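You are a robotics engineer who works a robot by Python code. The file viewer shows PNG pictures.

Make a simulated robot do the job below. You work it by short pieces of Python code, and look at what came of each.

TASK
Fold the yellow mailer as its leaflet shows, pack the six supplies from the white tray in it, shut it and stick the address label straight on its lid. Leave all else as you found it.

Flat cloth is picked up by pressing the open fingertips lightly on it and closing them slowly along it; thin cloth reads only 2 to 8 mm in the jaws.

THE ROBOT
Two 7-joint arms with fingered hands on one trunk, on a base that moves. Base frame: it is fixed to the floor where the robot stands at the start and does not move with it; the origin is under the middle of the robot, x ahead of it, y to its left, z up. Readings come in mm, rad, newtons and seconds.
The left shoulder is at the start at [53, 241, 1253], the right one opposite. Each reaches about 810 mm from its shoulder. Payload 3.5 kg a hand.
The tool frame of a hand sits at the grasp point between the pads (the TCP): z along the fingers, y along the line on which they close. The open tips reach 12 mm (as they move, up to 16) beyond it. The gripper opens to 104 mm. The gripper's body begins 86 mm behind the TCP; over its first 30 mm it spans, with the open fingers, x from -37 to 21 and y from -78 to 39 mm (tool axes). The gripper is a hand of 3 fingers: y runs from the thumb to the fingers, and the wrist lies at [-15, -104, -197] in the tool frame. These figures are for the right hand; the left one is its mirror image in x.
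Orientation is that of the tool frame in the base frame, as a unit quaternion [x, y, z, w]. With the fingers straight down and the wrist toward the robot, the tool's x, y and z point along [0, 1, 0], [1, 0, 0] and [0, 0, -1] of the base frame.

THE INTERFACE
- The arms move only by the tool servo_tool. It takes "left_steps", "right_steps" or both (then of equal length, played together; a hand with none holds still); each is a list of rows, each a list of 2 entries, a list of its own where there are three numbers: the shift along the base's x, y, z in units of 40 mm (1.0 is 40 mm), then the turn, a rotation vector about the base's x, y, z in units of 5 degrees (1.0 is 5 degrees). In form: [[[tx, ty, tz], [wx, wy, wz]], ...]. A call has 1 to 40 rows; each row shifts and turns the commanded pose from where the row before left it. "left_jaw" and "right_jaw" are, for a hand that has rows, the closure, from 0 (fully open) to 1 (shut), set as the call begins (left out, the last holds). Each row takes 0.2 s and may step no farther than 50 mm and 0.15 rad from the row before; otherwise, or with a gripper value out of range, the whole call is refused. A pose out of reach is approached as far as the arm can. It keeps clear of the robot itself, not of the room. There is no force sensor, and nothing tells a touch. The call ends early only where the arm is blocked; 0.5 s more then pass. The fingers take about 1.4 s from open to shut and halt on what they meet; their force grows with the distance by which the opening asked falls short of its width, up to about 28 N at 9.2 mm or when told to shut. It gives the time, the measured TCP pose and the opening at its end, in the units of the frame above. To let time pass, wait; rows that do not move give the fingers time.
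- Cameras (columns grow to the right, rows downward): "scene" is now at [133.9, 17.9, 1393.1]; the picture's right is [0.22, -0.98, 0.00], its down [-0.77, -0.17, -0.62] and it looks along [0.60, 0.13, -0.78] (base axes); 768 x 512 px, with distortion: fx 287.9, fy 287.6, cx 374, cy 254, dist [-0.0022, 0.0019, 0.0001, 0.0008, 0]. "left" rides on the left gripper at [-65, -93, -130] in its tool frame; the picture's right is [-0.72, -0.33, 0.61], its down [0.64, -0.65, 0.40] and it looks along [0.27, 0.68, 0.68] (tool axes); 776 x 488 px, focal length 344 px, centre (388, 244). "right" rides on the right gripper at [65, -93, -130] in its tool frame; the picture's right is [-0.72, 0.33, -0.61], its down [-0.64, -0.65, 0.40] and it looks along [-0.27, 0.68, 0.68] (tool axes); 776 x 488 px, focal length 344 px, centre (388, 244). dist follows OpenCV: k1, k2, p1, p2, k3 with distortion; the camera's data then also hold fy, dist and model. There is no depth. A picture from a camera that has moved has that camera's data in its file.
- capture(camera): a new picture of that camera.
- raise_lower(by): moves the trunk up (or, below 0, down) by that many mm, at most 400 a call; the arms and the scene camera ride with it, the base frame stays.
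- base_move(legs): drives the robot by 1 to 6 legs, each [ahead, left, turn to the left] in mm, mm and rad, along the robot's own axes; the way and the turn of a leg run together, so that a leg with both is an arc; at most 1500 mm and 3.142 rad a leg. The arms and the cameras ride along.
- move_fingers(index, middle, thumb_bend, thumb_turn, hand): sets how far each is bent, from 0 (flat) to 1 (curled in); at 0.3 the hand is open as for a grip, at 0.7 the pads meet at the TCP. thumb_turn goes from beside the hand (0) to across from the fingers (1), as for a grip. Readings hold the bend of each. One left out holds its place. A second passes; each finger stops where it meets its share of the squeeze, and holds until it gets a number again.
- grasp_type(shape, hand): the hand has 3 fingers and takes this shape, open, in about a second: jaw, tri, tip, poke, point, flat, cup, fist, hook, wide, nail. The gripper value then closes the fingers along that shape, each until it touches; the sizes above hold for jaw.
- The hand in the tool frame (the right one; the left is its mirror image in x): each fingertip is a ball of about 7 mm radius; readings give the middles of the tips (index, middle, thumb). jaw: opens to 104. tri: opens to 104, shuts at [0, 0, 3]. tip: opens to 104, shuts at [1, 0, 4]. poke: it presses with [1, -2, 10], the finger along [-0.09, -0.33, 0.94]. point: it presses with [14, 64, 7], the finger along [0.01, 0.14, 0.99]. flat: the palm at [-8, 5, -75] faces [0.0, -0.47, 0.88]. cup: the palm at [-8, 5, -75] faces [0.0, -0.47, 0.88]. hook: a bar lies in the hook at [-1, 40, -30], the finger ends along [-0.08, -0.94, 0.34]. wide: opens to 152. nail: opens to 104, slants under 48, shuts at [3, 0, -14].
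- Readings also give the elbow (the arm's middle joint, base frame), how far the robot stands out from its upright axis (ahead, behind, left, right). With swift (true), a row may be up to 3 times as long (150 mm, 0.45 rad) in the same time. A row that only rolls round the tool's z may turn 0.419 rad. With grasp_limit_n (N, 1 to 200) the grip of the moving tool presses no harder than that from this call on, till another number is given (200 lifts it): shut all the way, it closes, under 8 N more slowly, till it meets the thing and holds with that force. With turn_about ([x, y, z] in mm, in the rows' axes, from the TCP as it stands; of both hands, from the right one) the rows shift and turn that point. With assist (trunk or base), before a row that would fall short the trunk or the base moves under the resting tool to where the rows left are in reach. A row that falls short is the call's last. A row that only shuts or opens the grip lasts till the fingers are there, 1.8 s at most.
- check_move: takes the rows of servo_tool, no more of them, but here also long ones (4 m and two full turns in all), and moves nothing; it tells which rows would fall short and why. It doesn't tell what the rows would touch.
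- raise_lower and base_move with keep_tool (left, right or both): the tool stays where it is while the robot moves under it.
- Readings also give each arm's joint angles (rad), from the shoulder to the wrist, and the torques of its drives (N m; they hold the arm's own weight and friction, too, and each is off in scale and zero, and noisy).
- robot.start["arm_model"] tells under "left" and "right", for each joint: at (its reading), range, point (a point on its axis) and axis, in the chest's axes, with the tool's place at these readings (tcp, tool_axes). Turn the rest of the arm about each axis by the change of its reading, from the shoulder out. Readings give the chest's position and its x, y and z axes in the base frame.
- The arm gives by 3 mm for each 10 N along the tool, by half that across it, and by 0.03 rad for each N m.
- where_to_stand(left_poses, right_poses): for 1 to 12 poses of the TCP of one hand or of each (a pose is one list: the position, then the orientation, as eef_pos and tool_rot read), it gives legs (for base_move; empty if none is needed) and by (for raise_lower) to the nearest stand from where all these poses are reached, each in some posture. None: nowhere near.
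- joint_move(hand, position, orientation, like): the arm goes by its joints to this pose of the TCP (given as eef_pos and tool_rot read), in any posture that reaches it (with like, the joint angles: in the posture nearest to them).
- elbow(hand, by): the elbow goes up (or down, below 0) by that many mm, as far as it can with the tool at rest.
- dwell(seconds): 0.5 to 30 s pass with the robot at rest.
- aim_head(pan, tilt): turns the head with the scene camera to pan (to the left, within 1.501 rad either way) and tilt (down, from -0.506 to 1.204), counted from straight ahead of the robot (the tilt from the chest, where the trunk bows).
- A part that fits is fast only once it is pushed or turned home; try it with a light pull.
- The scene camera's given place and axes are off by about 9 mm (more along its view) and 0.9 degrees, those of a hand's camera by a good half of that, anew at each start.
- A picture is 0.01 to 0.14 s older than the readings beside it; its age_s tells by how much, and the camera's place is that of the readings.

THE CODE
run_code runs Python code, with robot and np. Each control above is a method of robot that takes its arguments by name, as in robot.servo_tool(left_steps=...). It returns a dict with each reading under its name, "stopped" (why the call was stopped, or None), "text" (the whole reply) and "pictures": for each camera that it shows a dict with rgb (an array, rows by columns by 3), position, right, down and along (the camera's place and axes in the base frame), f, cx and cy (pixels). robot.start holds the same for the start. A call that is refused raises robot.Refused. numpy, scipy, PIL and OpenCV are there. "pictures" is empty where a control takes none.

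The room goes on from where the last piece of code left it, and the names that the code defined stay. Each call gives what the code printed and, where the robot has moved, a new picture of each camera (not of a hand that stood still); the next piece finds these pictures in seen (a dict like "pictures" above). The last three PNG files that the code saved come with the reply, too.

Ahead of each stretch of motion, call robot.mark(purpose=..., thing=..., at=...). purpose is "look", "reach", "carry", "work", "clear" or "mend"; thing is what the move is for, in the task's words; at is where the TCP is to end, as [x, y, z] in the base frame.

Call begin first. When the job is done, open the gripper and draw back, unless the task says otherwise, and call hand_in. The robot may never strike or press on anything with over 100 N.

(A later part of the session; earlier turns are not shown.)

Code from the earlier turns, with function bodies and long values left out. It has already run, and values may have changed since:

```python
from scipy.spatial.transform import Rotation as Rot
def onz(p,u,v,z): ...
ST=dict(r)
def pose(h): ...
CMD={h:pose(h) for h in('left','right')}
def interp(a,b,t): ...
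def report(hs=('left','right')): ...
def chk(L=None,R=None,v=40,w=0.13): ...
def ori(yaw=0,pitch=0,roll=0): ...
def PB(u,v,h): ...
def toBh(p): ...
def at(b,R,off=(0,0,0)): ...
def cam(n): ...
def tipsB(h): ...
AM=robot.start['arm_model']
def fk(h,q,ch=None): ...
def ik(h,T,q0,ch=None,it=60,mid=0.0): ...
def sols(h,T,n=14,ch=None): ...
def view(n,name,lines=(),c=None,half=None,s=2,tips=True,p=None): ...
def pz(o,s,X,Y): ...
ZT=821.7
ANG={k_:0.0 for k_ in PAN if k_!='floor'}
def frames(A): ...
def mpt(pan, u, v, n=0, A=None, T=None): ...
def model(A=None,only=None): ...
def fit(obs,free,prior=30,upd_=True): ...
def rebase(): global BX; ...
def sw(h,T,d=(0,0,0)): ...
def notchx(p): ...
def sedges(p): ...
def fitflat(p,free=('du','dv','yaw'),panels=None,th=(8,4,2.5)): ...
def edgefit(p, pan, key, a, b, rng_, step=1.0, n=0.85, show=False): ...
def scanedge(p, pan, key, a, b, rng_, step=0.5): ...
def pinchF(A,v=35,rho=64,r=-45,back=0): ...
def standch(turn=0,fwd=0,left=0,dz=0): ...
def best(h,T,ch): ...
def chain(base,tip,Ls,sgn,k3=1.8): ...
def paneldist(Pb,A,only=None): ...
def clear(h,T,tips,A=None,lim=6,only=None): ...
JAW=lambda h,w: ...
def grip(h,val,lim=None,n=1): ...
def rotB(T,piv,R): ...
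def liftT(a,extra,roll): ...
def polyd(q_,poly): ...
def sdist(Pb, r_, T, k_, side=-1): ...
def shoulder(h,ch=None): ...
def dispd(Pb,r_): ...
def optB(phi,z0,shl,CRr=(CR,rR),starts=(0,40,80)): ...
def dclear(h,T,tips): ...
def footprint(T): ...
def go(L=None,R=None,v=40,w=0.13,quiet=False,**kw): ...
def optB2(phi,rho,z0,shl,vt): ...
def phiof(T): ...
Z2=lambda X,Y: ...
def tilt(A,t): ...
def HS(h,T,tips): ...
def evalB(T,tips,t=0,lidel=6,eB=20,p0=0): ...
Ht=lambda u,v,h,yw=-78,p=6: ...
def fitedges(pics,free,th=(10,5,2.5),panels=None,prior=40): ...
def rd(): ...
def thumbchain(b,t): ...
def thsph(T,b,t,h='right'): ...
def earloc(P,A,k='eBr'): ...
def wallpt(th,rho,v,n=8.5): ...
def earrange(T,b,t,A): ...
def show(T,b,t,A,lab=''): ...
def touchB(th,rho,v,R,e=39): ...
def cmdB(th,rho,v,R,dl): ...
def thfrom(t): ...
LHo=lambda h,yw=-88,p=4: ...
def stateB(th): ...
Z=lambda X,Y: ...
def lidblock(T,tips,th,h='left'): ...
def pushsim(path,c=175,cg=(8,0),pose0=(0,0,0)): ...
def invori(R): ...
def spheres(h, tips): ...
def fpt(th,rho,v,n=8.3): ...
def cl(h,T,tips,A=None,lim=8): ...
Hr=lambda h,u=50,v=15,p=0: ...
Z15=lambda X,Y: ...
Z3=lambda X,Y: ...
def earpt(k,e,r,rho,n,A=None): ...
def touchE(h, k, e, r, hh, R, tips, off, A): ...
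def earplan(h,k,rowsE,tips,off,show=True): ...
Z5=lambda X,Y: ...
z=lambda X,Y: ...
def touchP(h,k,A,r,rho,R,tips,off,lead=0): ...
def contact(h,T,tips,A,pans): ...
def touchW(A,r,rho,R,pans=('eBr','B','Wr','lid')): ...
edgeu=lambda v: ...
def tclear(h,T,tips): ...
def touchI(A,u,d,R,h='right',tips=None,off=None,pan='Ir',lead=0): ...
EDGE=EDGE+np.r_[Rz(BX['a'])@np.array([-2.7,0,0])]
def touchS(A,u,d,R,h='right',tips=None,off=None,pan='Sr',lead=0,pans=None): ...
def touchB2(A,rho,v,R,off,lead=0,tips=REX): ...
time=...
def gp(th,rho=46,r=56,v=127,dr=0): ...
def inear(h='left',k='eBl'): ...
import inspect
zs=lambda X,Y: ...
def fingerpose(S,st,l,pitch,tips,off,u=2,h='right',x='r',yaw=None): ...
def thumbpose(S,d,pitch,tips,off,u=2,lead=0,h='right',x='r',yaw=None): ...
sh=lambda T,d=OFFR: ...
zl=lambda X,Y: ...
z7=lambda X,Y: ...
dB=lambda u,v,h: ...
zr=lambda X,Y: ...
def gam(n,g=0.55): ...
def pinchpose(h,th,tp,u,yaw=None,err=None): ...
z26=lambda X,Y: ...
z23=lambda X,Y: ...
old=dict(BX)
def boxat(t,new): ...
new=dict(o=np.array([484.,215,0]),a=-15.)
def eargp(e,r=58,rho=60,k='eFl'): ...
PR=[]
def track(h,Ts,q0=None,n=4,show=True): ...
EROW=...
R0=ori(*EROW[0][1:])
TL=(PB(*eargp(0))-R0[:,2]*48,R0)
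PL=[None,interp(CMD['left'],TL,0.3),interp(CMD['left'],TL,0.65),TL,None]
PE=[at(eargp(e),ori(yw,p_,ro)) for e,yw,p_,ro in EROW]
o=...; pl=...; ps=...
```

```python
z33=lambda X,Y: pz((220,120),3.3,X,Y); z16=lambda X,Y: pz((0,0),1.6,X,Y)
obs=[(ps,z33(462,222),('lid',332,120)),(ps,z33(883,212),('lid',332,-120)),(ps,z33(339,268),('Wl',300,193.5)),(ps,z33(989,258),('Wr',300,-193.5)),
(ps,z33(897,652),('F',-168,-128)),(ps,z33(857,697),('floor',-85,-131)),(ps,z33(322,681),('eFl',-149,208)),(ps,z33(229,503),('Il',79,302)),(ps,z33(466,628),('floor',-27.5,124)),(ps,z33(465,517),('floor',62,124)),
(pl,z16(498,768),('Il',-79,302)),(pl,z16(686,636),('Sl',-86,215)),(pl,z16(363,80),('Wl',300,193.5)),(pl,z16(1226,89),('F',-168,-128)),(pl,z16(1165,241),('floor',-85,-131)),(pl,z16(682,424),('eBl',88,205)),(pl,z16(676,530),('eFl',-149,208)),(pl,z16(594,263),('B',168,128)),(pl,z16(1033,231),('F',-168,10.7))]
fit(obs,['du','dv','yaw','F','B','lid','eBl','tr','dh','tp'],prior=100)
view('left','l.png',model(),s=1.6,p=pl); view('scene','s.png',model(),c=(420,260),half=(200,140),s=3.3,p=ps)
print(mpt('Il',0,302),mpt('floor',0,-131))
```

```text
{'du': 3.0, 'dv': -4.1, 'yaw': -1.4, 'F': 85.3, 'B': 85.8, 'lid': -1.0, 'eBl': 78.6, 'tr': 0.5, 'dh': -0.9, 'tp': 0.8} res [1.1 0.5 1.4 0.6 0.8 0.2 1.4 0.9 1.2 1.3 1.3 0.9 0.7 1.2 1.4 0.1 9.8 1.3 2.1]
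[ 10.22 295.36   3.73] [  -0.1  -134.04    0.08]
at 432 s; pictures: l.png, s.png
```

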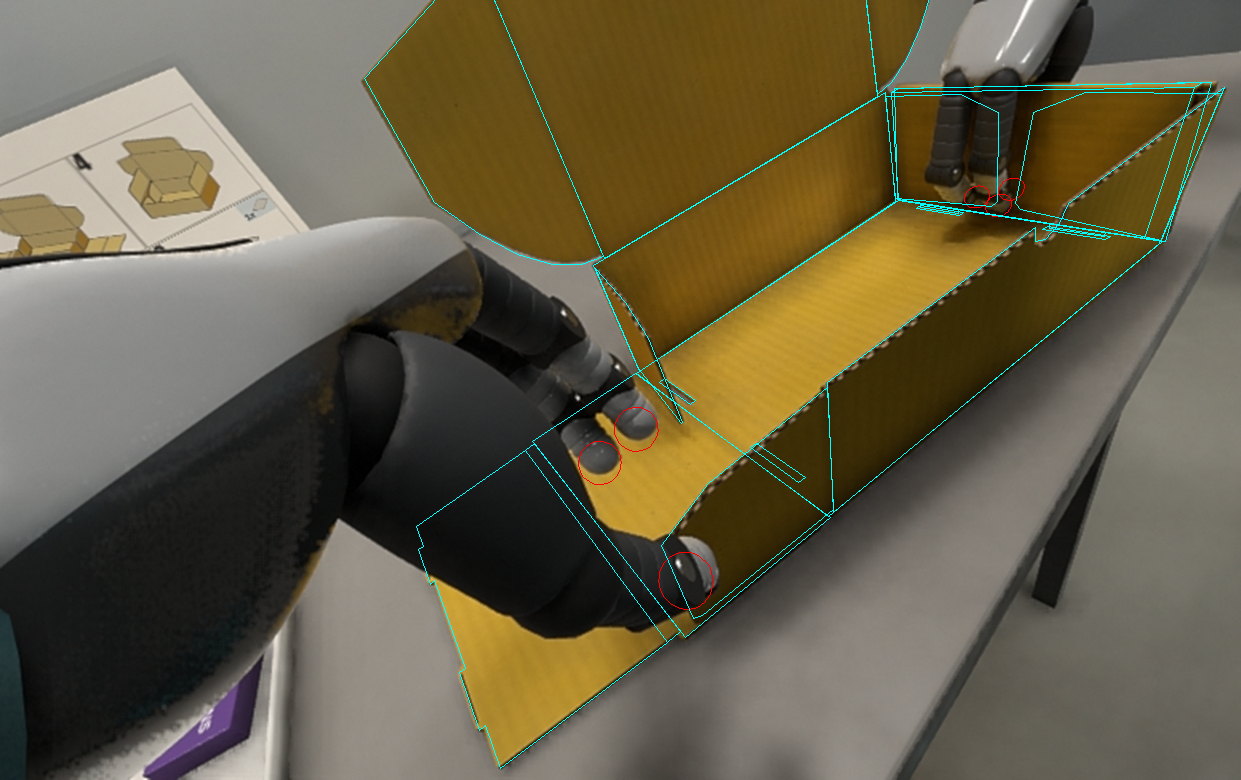

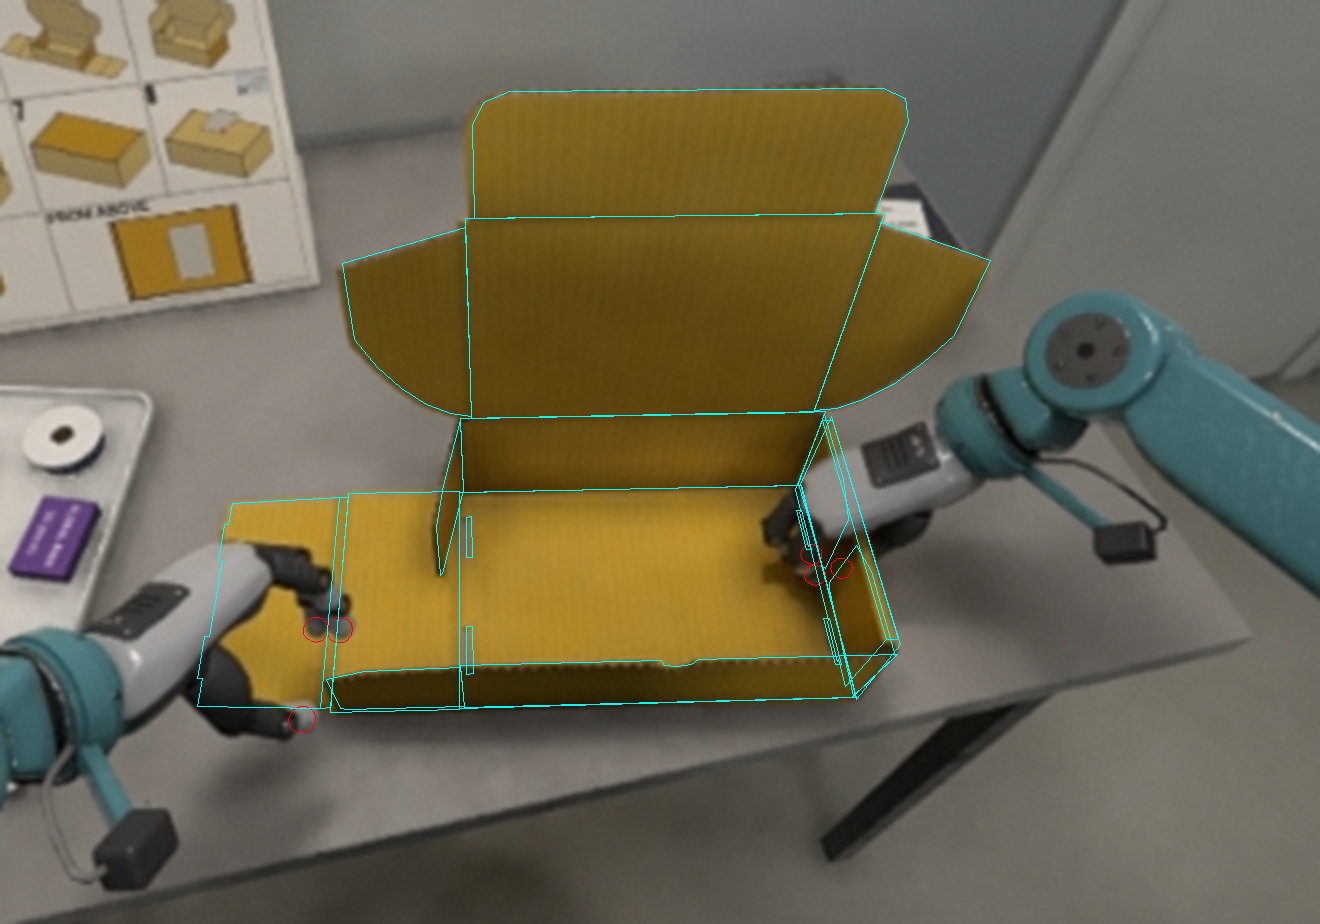

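```python
ANG.update(dv=ANG['dv']+1,tr=0.2,tp=0.3,dh=0.); rebase(); E=toBh(EDGE)
EL=np.array([-1.2,-0.6,0])
PE=[sh(at(eargp(e),ori(yw,p_,ro)),-EL) for e,yw,p_,ro in EROW]
mid=(PE[0][0]-PE[0][1][:,2]*32,PE[0][1])
o=chk(L=[mid]+PE,v=30)
if 'every row' in o['text']:
    robot.mark(purpose='reach',thing='left front ear',at=PE[0][0].tolist())
    o=go(L=[mid,PE[0]],v=14)
    grip('left',1.0,200); print(ST['left_fingertips']); report(['left'])
    pl=view('left','l.png',model(),s=1.6)
```

```text
{'o': array([486.1, 211.2,   0. ]), 'a': -16.369839102229452}
every row is in reach
left fingertips at the last pose, as now bent (base frame): [[425.0, 294.0, 887.0], [434.0, 280.0, 892.0], [473.0, 311.0, 878.0]]
left [453.7 413.9 883. ] err [-0.3 -0.2 -0.9] rot err [ 0.5 -0.   0.1] w 35.6 q [-0.318, -0.023, -0.103, 2.197, -2.674, 1.072, 2.995]
left width 0.1 [0.7, 0.72, 0.69, 1.0] None
[[-6.4, 5.5, 3.6], [11.6, 3.4, 1.7], [-0.7, -7.3, 2.1]]
left [453.5 413.8 882.9] err [-0.5 -0.3 -1. ] rot err [0.5 0.  0.2] w 0.1 q [-0.319, -0.024, -0.103, 2.199, -2.676, 1.07, 2.995]
at 435 s; pictures: scene, left, l.png
```

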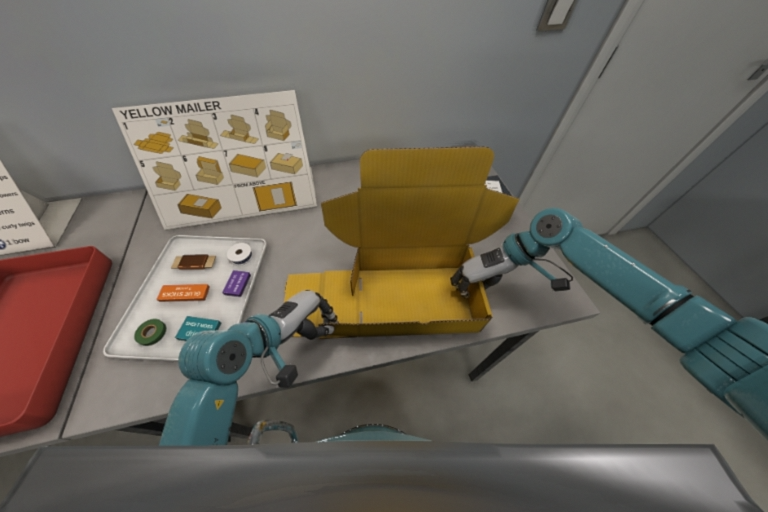

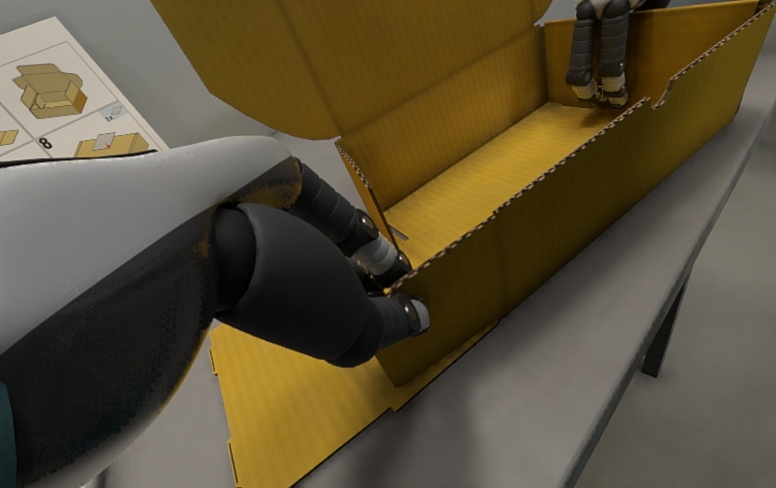

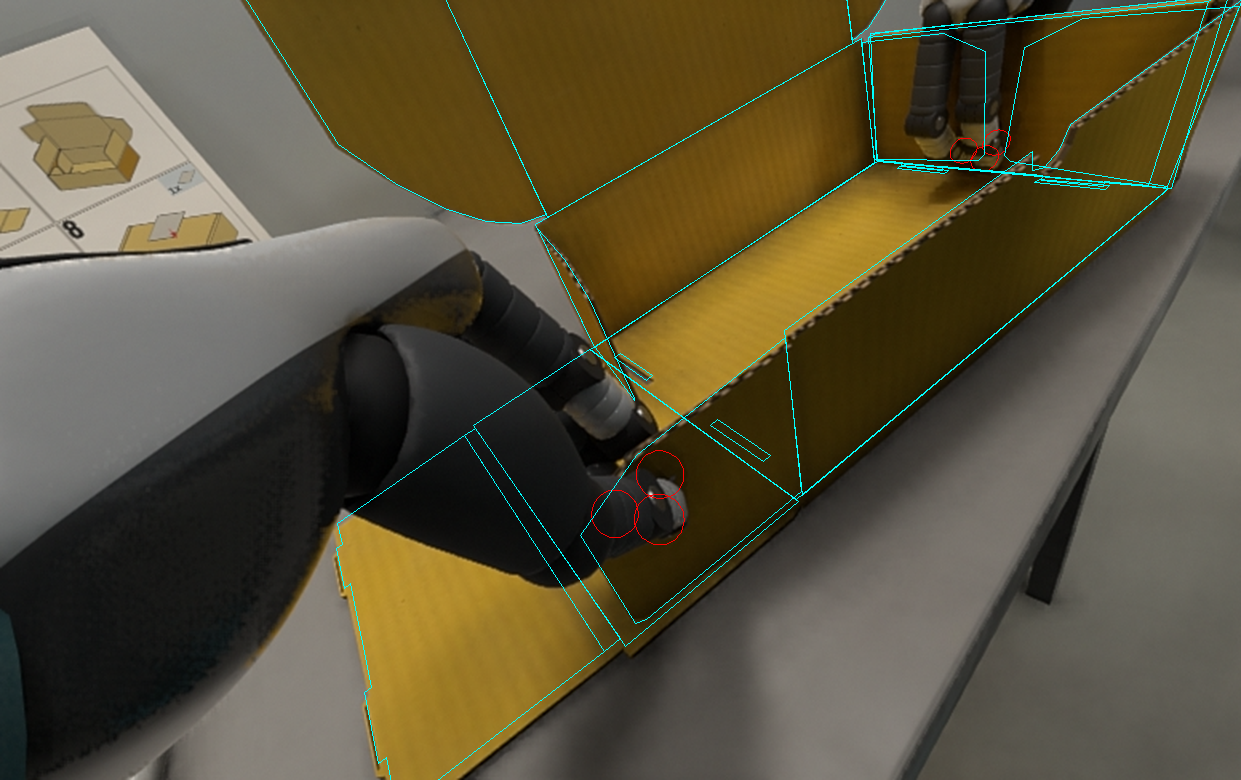

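```python
robot.mark(purpose='work',thing='left front ear',at=PE[-1][0].tolist())
o=go(L=PE[1:6],v=10,w=0.14)
print(ST['left_fingertips']); report(['right'])
ANG['eFl']=110
ps=view('scene','s.png',model(),c=(400,280),half=(130,80),s=5)
pl=view('left','l.png',model(),s=1.6)
```

```text
left [483.1 324.9 889.4] err [-1.1  0.8  1.6] rot err [ 0.3 -0.2 -0.3] w 0.1 q [0.452, 0.243, -0.614, 1.66, -2.068, 1.36, 1.941]
[[-5.8, 2.2, 3.0], [11.2, 5.2, 4.1], [1.0, -9.1, 2.1]]
right [454.   89.  840.7] err [ 1.2 -0.8  3.8] rot err [-0.1 -0.3 -0.2] w 9.4 q [0.654, 0.7, -0.817, 1.361, 1.513, -1.206, -1.326]
at 439 s; pictures: scene, left, s.png, l.png
```

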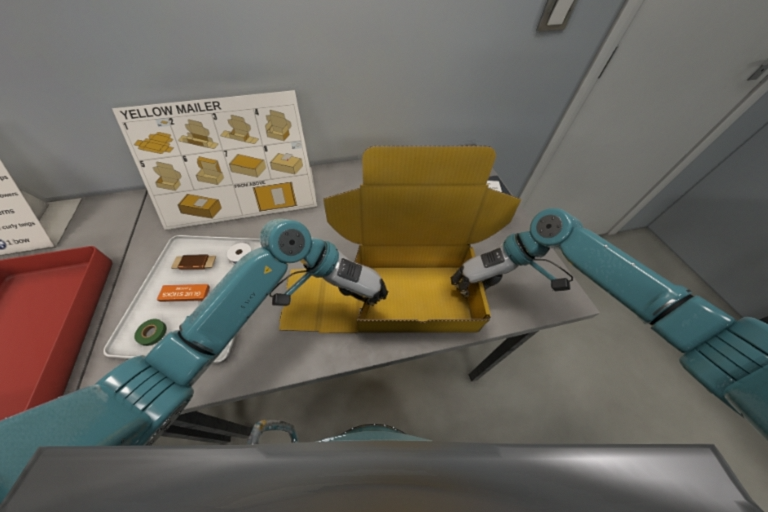

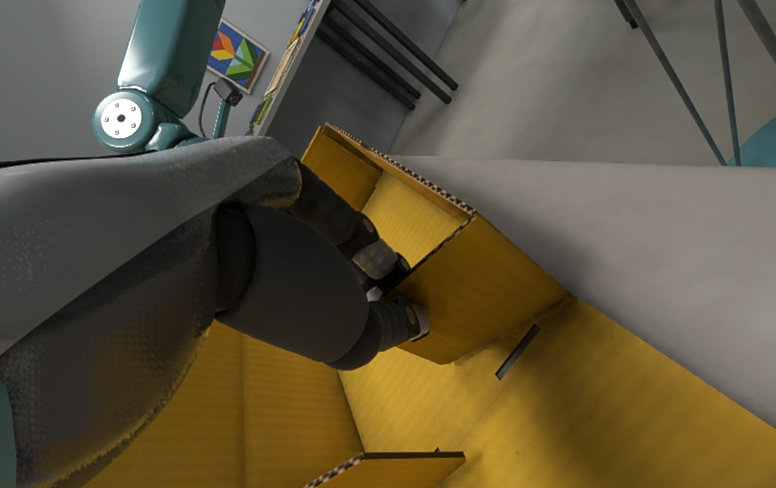

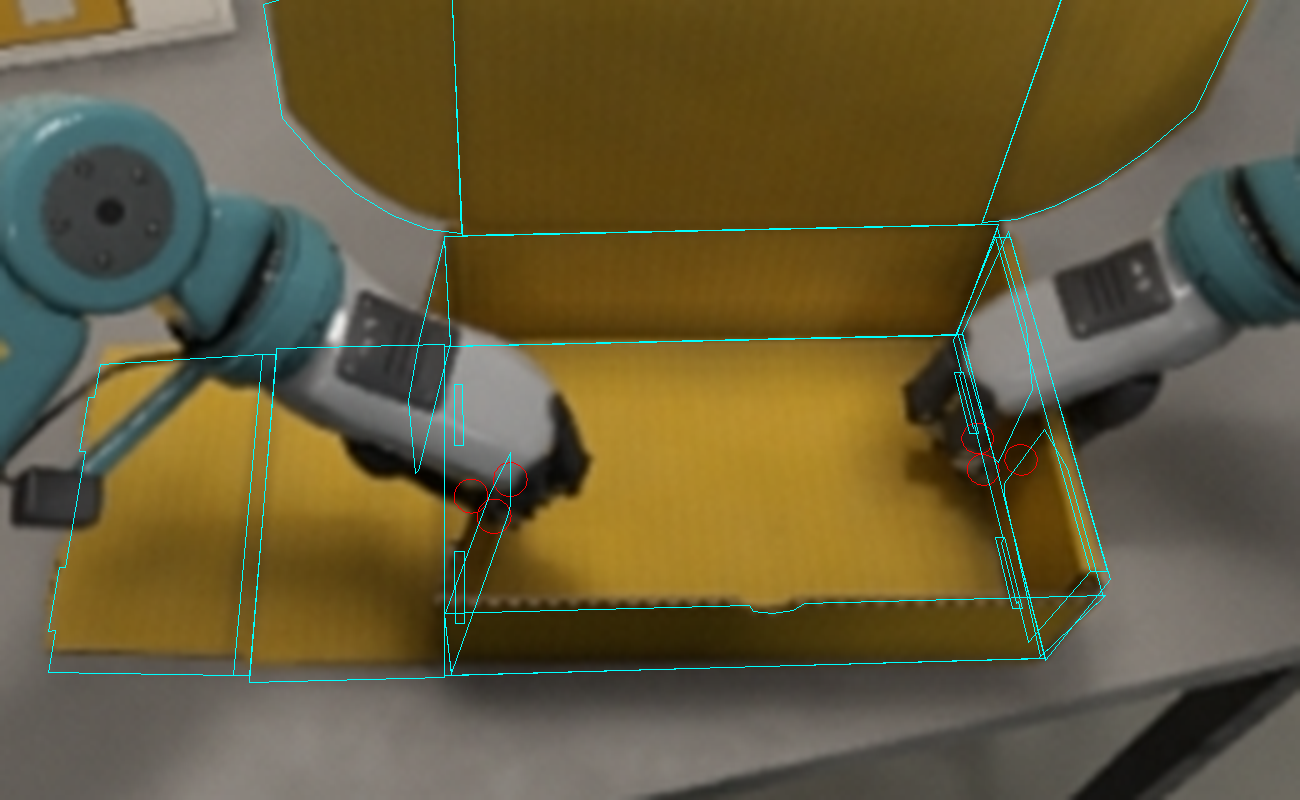

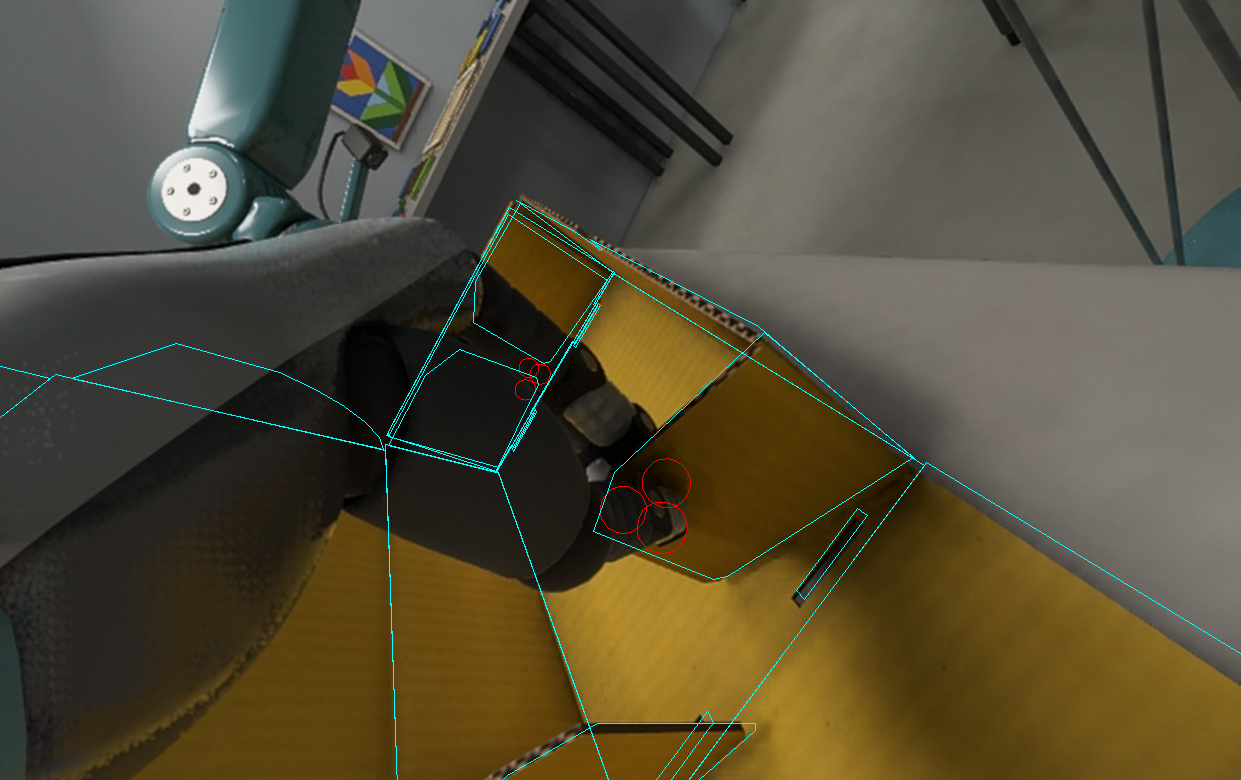

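```python
d4=dB(3.5,0,0)
PE2=[sh(T,d4) for T in PE[6:]]
o=go(L=PE2,v=8,w=0.12)
print(ST['left_fingertips']); report(['right'])
ANG['eFl']=150; ANG['du']=2; ANG['yaw']=-1.0
pl=view('left','l.png',model(),s=1.6)
```

```text
left [455.4 304.1 886.8] err [0.8 2.9 1. ] rot err [ 0.4 -0.6  0.1] w 0.1 q [0.644, 0.168, -0.75, 1.337, -1.744, 1.539, 1.403]
[[-8.8, 1.3, 3.3], [12.9, 5.8, 4.2], [-0.3, -9.4, 1.7]]
right [452.2  86.3 840.8] err [-0.6 -3.5  3.9] rot err [-0.4 -0.4 -0.2] w 8.7 q [0.654, 0.703, -0.815, 1.363, 1.511, -1.206, -1.325]
at 441 s; pictures: scene, left, l.png
```

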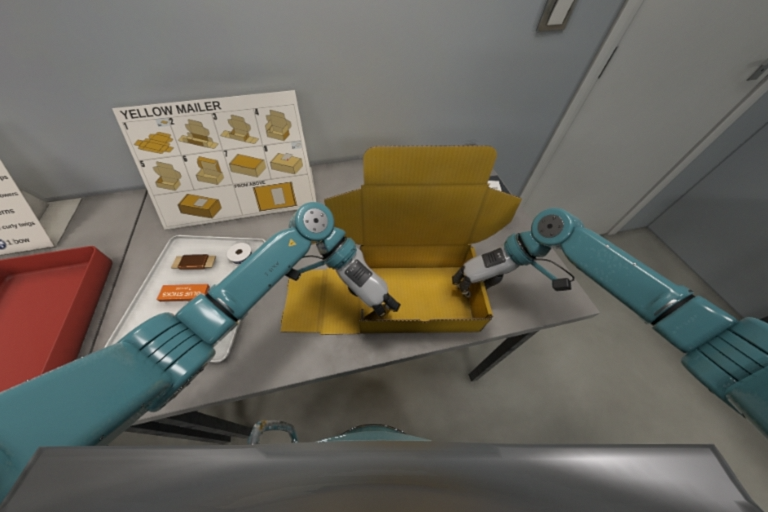

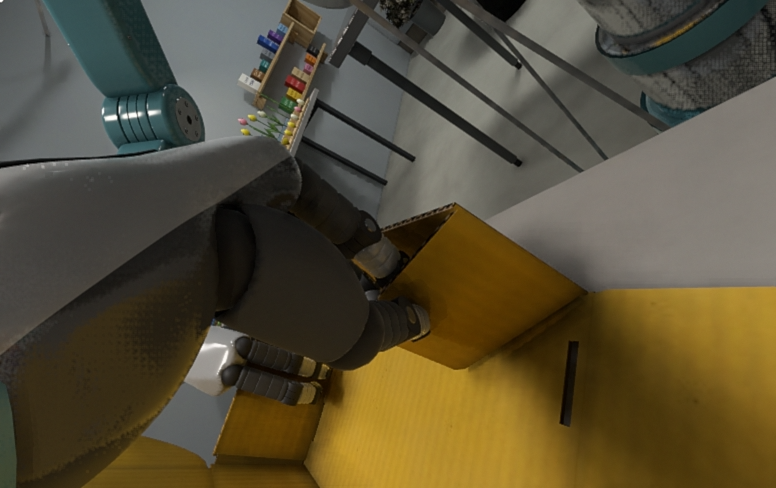

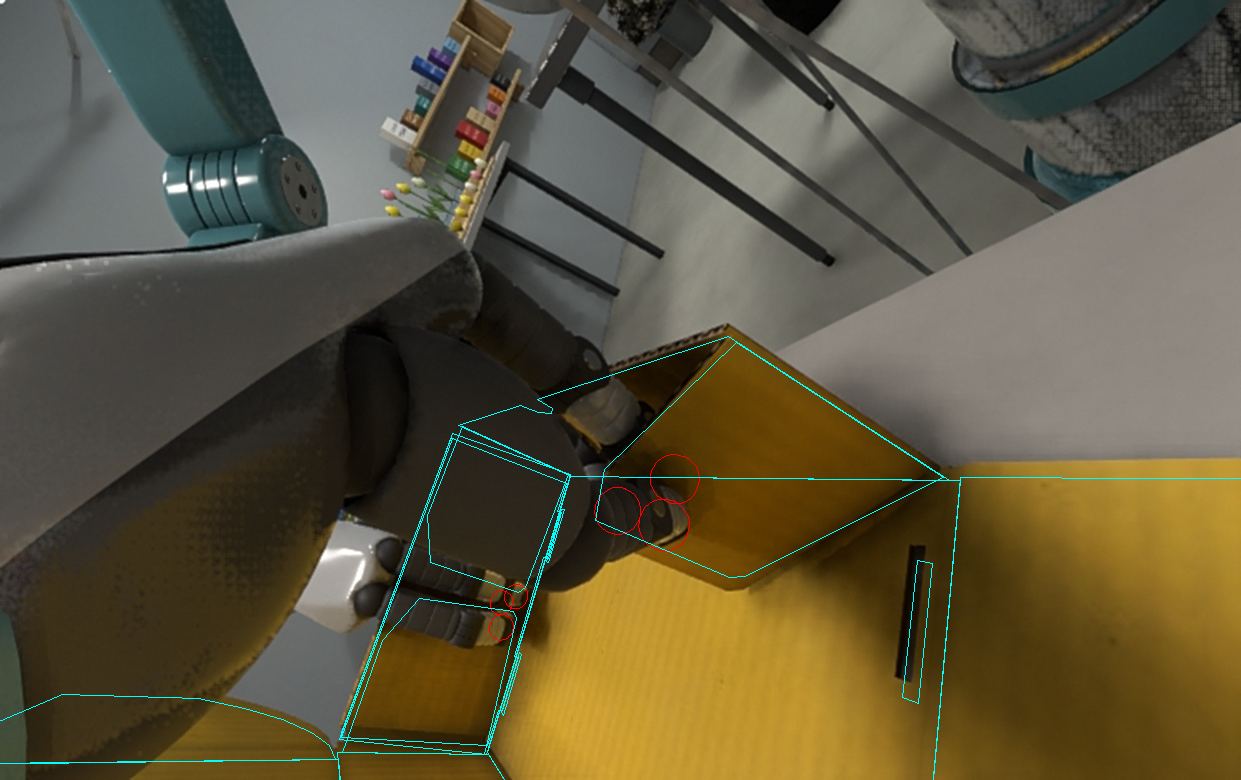

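```python
d2=dB(2,-1,0)
back=[sh(PE[i],d2) for i in (6,5,4)]
o=go(L=back,v=14,w=0.14)
up=(back[-1][0]+dB(0,12,50),back[-1][1])
robot.mark(purpose='clear',thing='left front ear',at=up[0].tolist())
o=go(L=[back[-1],back[-1],(back[-1][0]+dB(0,6,12),back[-1][1]),up],v=20,left_jaw=0.6)
time.sleep(0.5); report(['right'])
ANG.update(eFl=75,du=0,yaw=0)
ps=view('scene','s.png',model(),c=(400,280),half=(130,80),s=5)
pl=view('left','l.png',model(),s=1.6)
```

```text
left [494.5 338.6 889.1] err [-0.3 -2.1  0.9] rot err [ 0.5 -0.3  0. ] w 0.1 q [0.436, 0.304, -0.632, 1.74, -2.169, 1.288, 2.288]
left [496.6 350.9 937.8] err [-1.6 -1.3 -0.4] rot err [ 0.4 -0.4  0. ] w 40.9 q [0.48, 0.342, -0.59, 1.871, -2.128, 1.398, 2.388]
right [452.8  88.5 840. ] err [ 0.  -1.3  3.1] rot err [-0.  -0.3 -0.2] w 9.5 q [0.653, 0.702, -0.817, 1.363, 1.513, -1.206, -1.323]
at 446 s; pictures: scene, left, s.png, l.png
```

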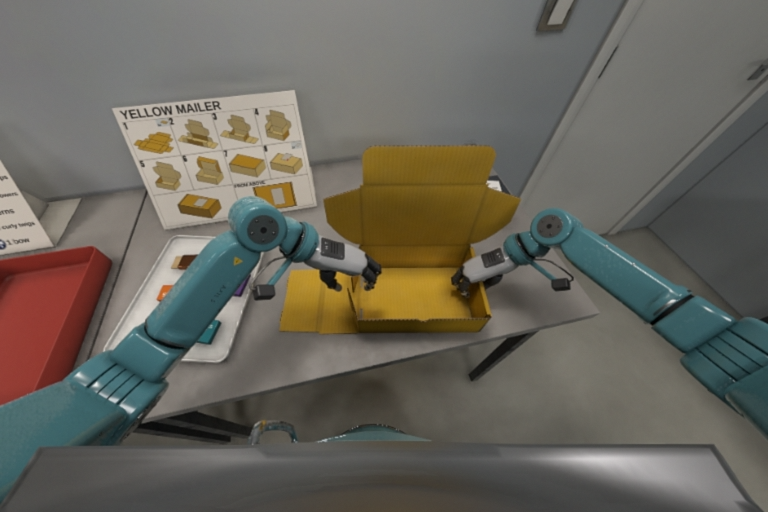

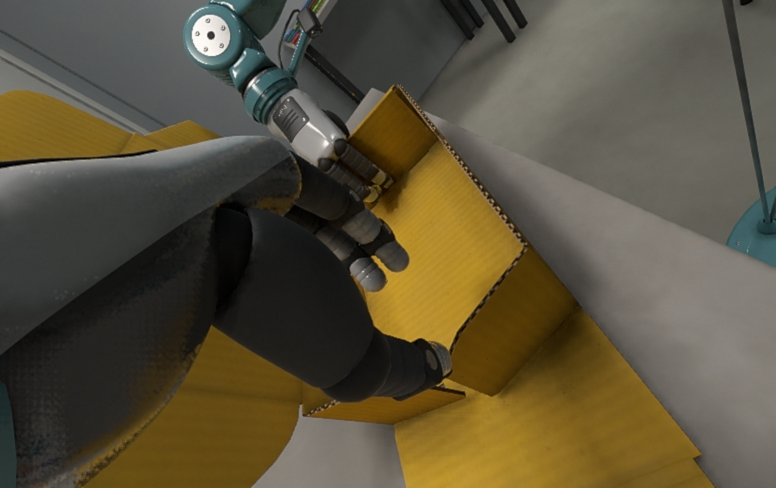

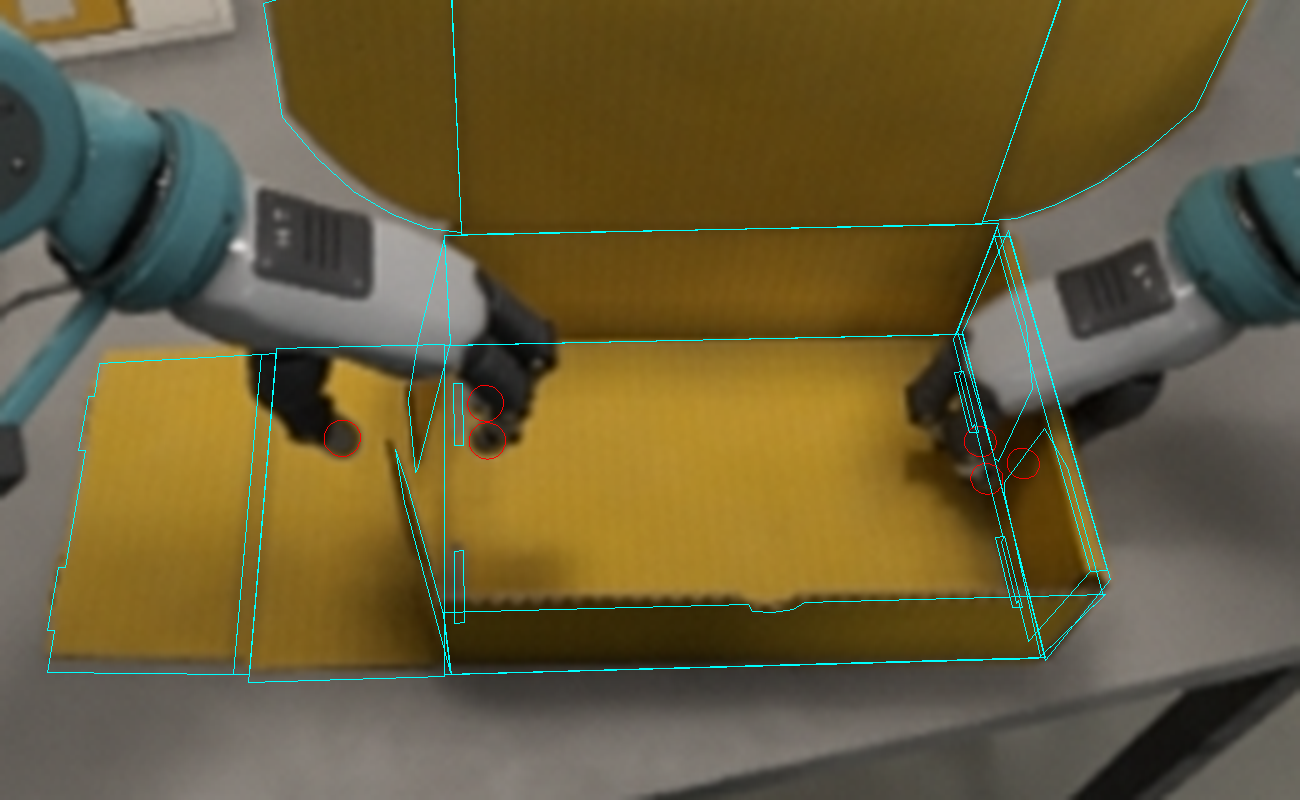

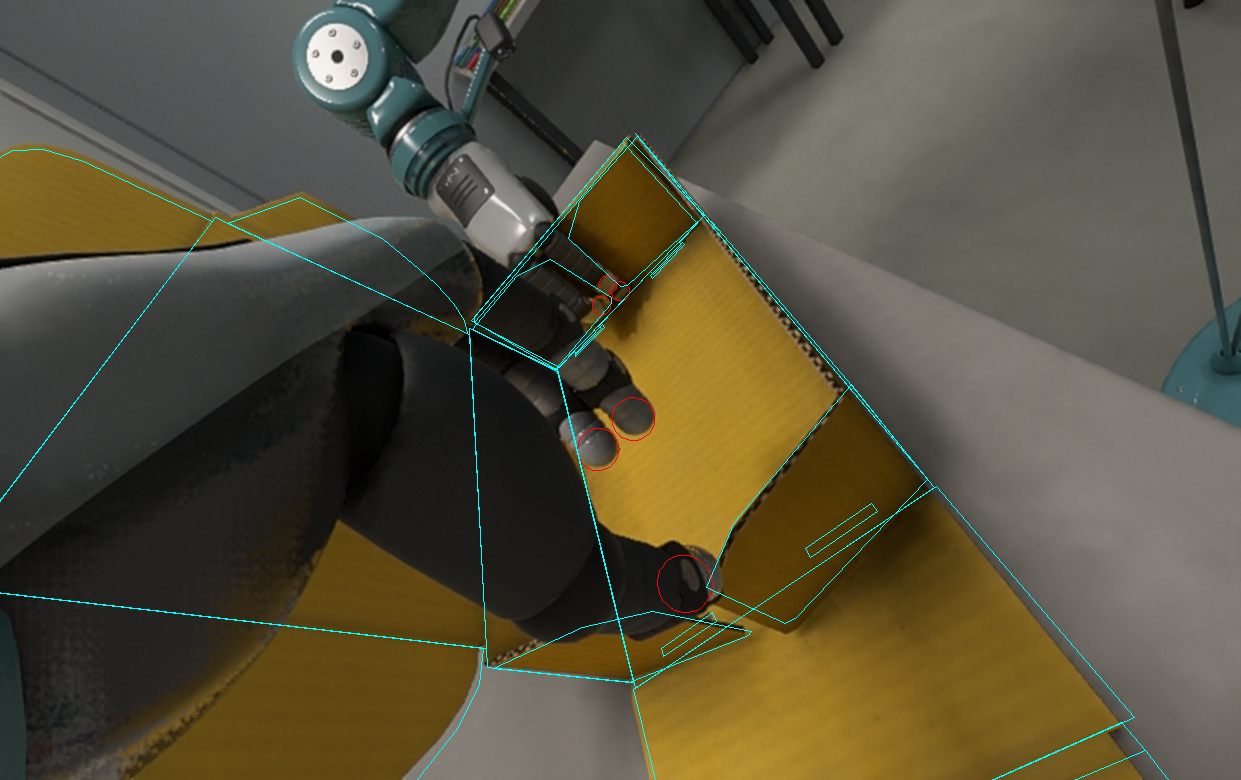

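```python
z5=lambda X,Y: pz((270,200),5,X,Y)
obs=[(ps,z5(438,597),('F',-168,128)),(ps,z5(1100,598),('F',-168,-128)),(ps,z5(1040,660),('floor',-85,-131)),(ps,z5(52,655),('Il',-79,302)),(ps,z5(103,349),('Il',79,302)),(ps,z5(390,441),('eFl',-149,208)),(ps,z5(1002,224),('B',168,-128)),
(pl,z16(1121,726),('Sl',-86,215)),(pl,z16(790,633),('eFl',-88,206)),(pl,z16(743,632),('eBl',88,206)),(pl,z16(632,680),('Sl',86,131)),(pl,z16(844,389),('F',-168,128)),(pl,z16(632,136),('F',-168,-128)),(pl,z16(486,662),('B',168,128))]
fit(obs,['du','dv','yaw','F','B','eFl','eBl'],prior=100); ANG.update(tr=0.,tp=0.); rebase(); E=toBh(EDGE)
ps0=cam('scene')
TR=[toBh(onz(ps0,u_,v_,ZT+20)).round() for u_,v_ in ((266,240),(228,360),(104,354),(170,236))]; print('tray',TR)
c=CMD['right']; print(toBh(c[0]),toBh(pose('right')[0]),invori(c[1]))
def rtilt(p_,tl,dz=1.0):
    b=toBh(c[0]); t=np.radians(tl); return (PB(b[0],b[1]-19*np.sin(t),b[2]+dz+4*np.sin(t)),Rot.from_rotvec(dB(1,0,0)*np.radians(p_)).as_matrix()@c[1])
tR=np.array(ST['right_fingertips'])
for p_ in (0,10,14,18,22): T=rtilt(p_,0,3); print(p_,invori(T[1]),contact('right',T,tR,dict(ANG),('str','Ir')),contact('right',(T[0],T[1]),tR,dict(ANG),('str',)))
LJ=[JAW('left',40)[0],JAW('left',40)[1],(0.7-0.4*40/104,1,np.nan)]; tipTL=np.array([0,-28,3.])
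TL=at((0,330,24),ori(-90,45),tipTL); TLm=at((-15,260,85),ori(-90,28),tipTL)
N,Pb,r_=HS('left',TL,LJ); print([(n,b.round().tolist(),r) for n,b,r in zip(N,Pb,r_) if n in('cam','wrist')],sw('left',TL))
PR=[rtilt(9,0),rtilt(19,3)]
o=chk(L=[TLm,TL],R=PR,v=25,w=0.08)
```

```text
{'du': 0.9, 'dv': -0.8, 'yaw': -0.9, 'F': 85.5, 'B': 86.6, 'eFl': 72.3, 'eBl': 80.0} res [1.5 0.9 0.9 0.9 1.  0.8 0.7 0.3 0.8 1.7 5.  2.5 2.6 1.4]
{'o': array([486.77, 210.19,   0.  ]), 'a': -17.287830009022656}
tray [array([161., 372.,  20.]), array([-142.,  385.,   20.]), array([-127.,  636.,   20.]), array([178., 626.,  20.])]
[   3.28 -125.03   15.2 ] [   3.73 -126.29   18.3 ] (np.float64(90.7), np.float64(-0.5), np.float64(0.1))
0 (np.float64(90.7), np.float64(-0.5), np.float64(0.1)) (-1.6, 'Ir', 'idx3', array([  -4., -289.,   -6.])) (9.7, 'str', 'th1', array([   4., -189.,   -4.]))
10 (np.float64(90.7), np.float64(9.5), np.float64(-0.0)) (-1.5, 'Ir', 'mid3', array([  13., -285.,   -6.])) (8.3, 'str', 'idx1', array([  -8., -238.,   -6.]))
14 (np.float64(90.7), np.float64(13.5), np.float64(-0.1)) (-1.7, 'Ir', 'mid3', array([  13., -284.,   -6.])) (4.1, 'str', 'idx1', array([  -7., -235.,    4.]))
18 (np.float64(90.7), np.float64(17.5), np.float64(-0.1)) (-1.9, 'Ir', 'mid3', array([  13., -283.,   -5.])) (-0.5, 'str', 'idx1', array([  -7., -230.,    3.]))
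22 (np.float64(90.7), np.float64(21.5), np.float64(-0.2)) (-5.1, 'Ir', 'idx1', array([  -7., -221.,   -5.])) (-5.0, 'str', 'idx1', array([  -7., -226.,    2.]))
[(np.str_('wrist'), [15.0, 459.0, 115.0], np.float64(33.0)), (np.str_('wrist'), [15.0, 492.0, 113.0], np.float64(39.0)), (np.str_('wrist'), [15.0, 525.0, 112.0], np.float64(45.0)), (np.str_('cam'), [-10.0, 462.0, 111.0], np.float64(8.0)), (np.str_('cam'), [-27.0, 469.0, 102.0], np.float64(8.0)), (np.str_('cam'), [-45.0, 476.0, 92.0], np.float64(8.0)), (np.str_('cam'), [-62.0, 483.0, 83.0], np.float64(8.0)), (np.str_('cam'), [-66.0, 475.0, 77.0], np.float64(16.0)), (np.str_('cam'), [-70.0, 495.0, 83.0], np.float64(16.0))] (565, array([ 15., 525., 112.]))
every row is in reach
left fingertips at the last pose, as now bent (base frame): [[566.0, 488.0, 886.0], [582.0, 483.0, 886.0], [584.0, 525.0, 846.0]]
right fingertips at the last pose, as now bent (base frame): [[448.0, 100.0, 840.0], [465.0, 94.0, 843.0], [450.0, 81.0, 835.0]]
at 446 s; pictures: scene
```

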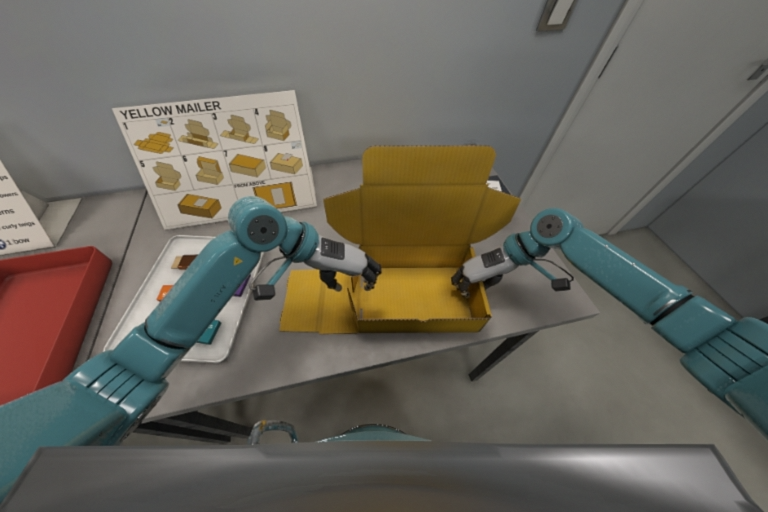

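```python
TL=at((-8,328,24),ori(-88,45),tipTL)
PR=[rtilt(12,0,1.5),rtilt(23,5,1.5)]
o=chk(L=[TLm,TL],R=PR,v=25,w=0.08)
if 'every row' in o['text']:
    robot.mark(purpose='reach',thing='left side flap',at=TL[0].tolist())
    o=go(L=[TLm,TL],R=PR,v=25,w=0.08)
    time.sleep(0.6); print(ST['right_fingertips'],tipsB('left'))
    ANG.update(tr=5,dh=11.4)
    ps=view('scene','s.png',model(),c=(400,250),half=(200,130),s=3.3)
    pl=view('left','l.png',model(),s=1.6)
```

```text
every row is in reach
left fingertips at the last pose, as now bent (base frame): [[559.0, 488.0, 886.0], [576.0, 483.0, 886.0], [576.0, 526.0, 846.0]]
right fingertips at the last pose, as now bent (base frame): [[448.0, 99.0, 841.0], [465.0, 93.0, 844.0], [450.0, 80.0, 835.0]]
left [570.7 508.3 870.2] err [-1.2 -0.4  2.6] rot err [ 0.  -0.1  0.3] w 40.9 q [0.464, 0.452, -0.182, 0.857, -1.232, 1.644, 1.236]
right [450.6  89.  841.1] err [-1.7  0.7  2.4] rot err [-0.4 -0.1  0.1] w 8.3 q [0.585, 0.625, -0.625, 1.031, 1.885, -1.351, -1.775]
[[7.1, 10.5, 4.4], [-12.8, 10.1, 0.6], [0.3, -8.4, 1.5]] [[-13.5 287.1  65.7]
 [  2.9 287.2  65.6]
 [ -8.2 328.2  26.9]]
at 448 s; pictures: scene, right, left, s.png, l.png
```

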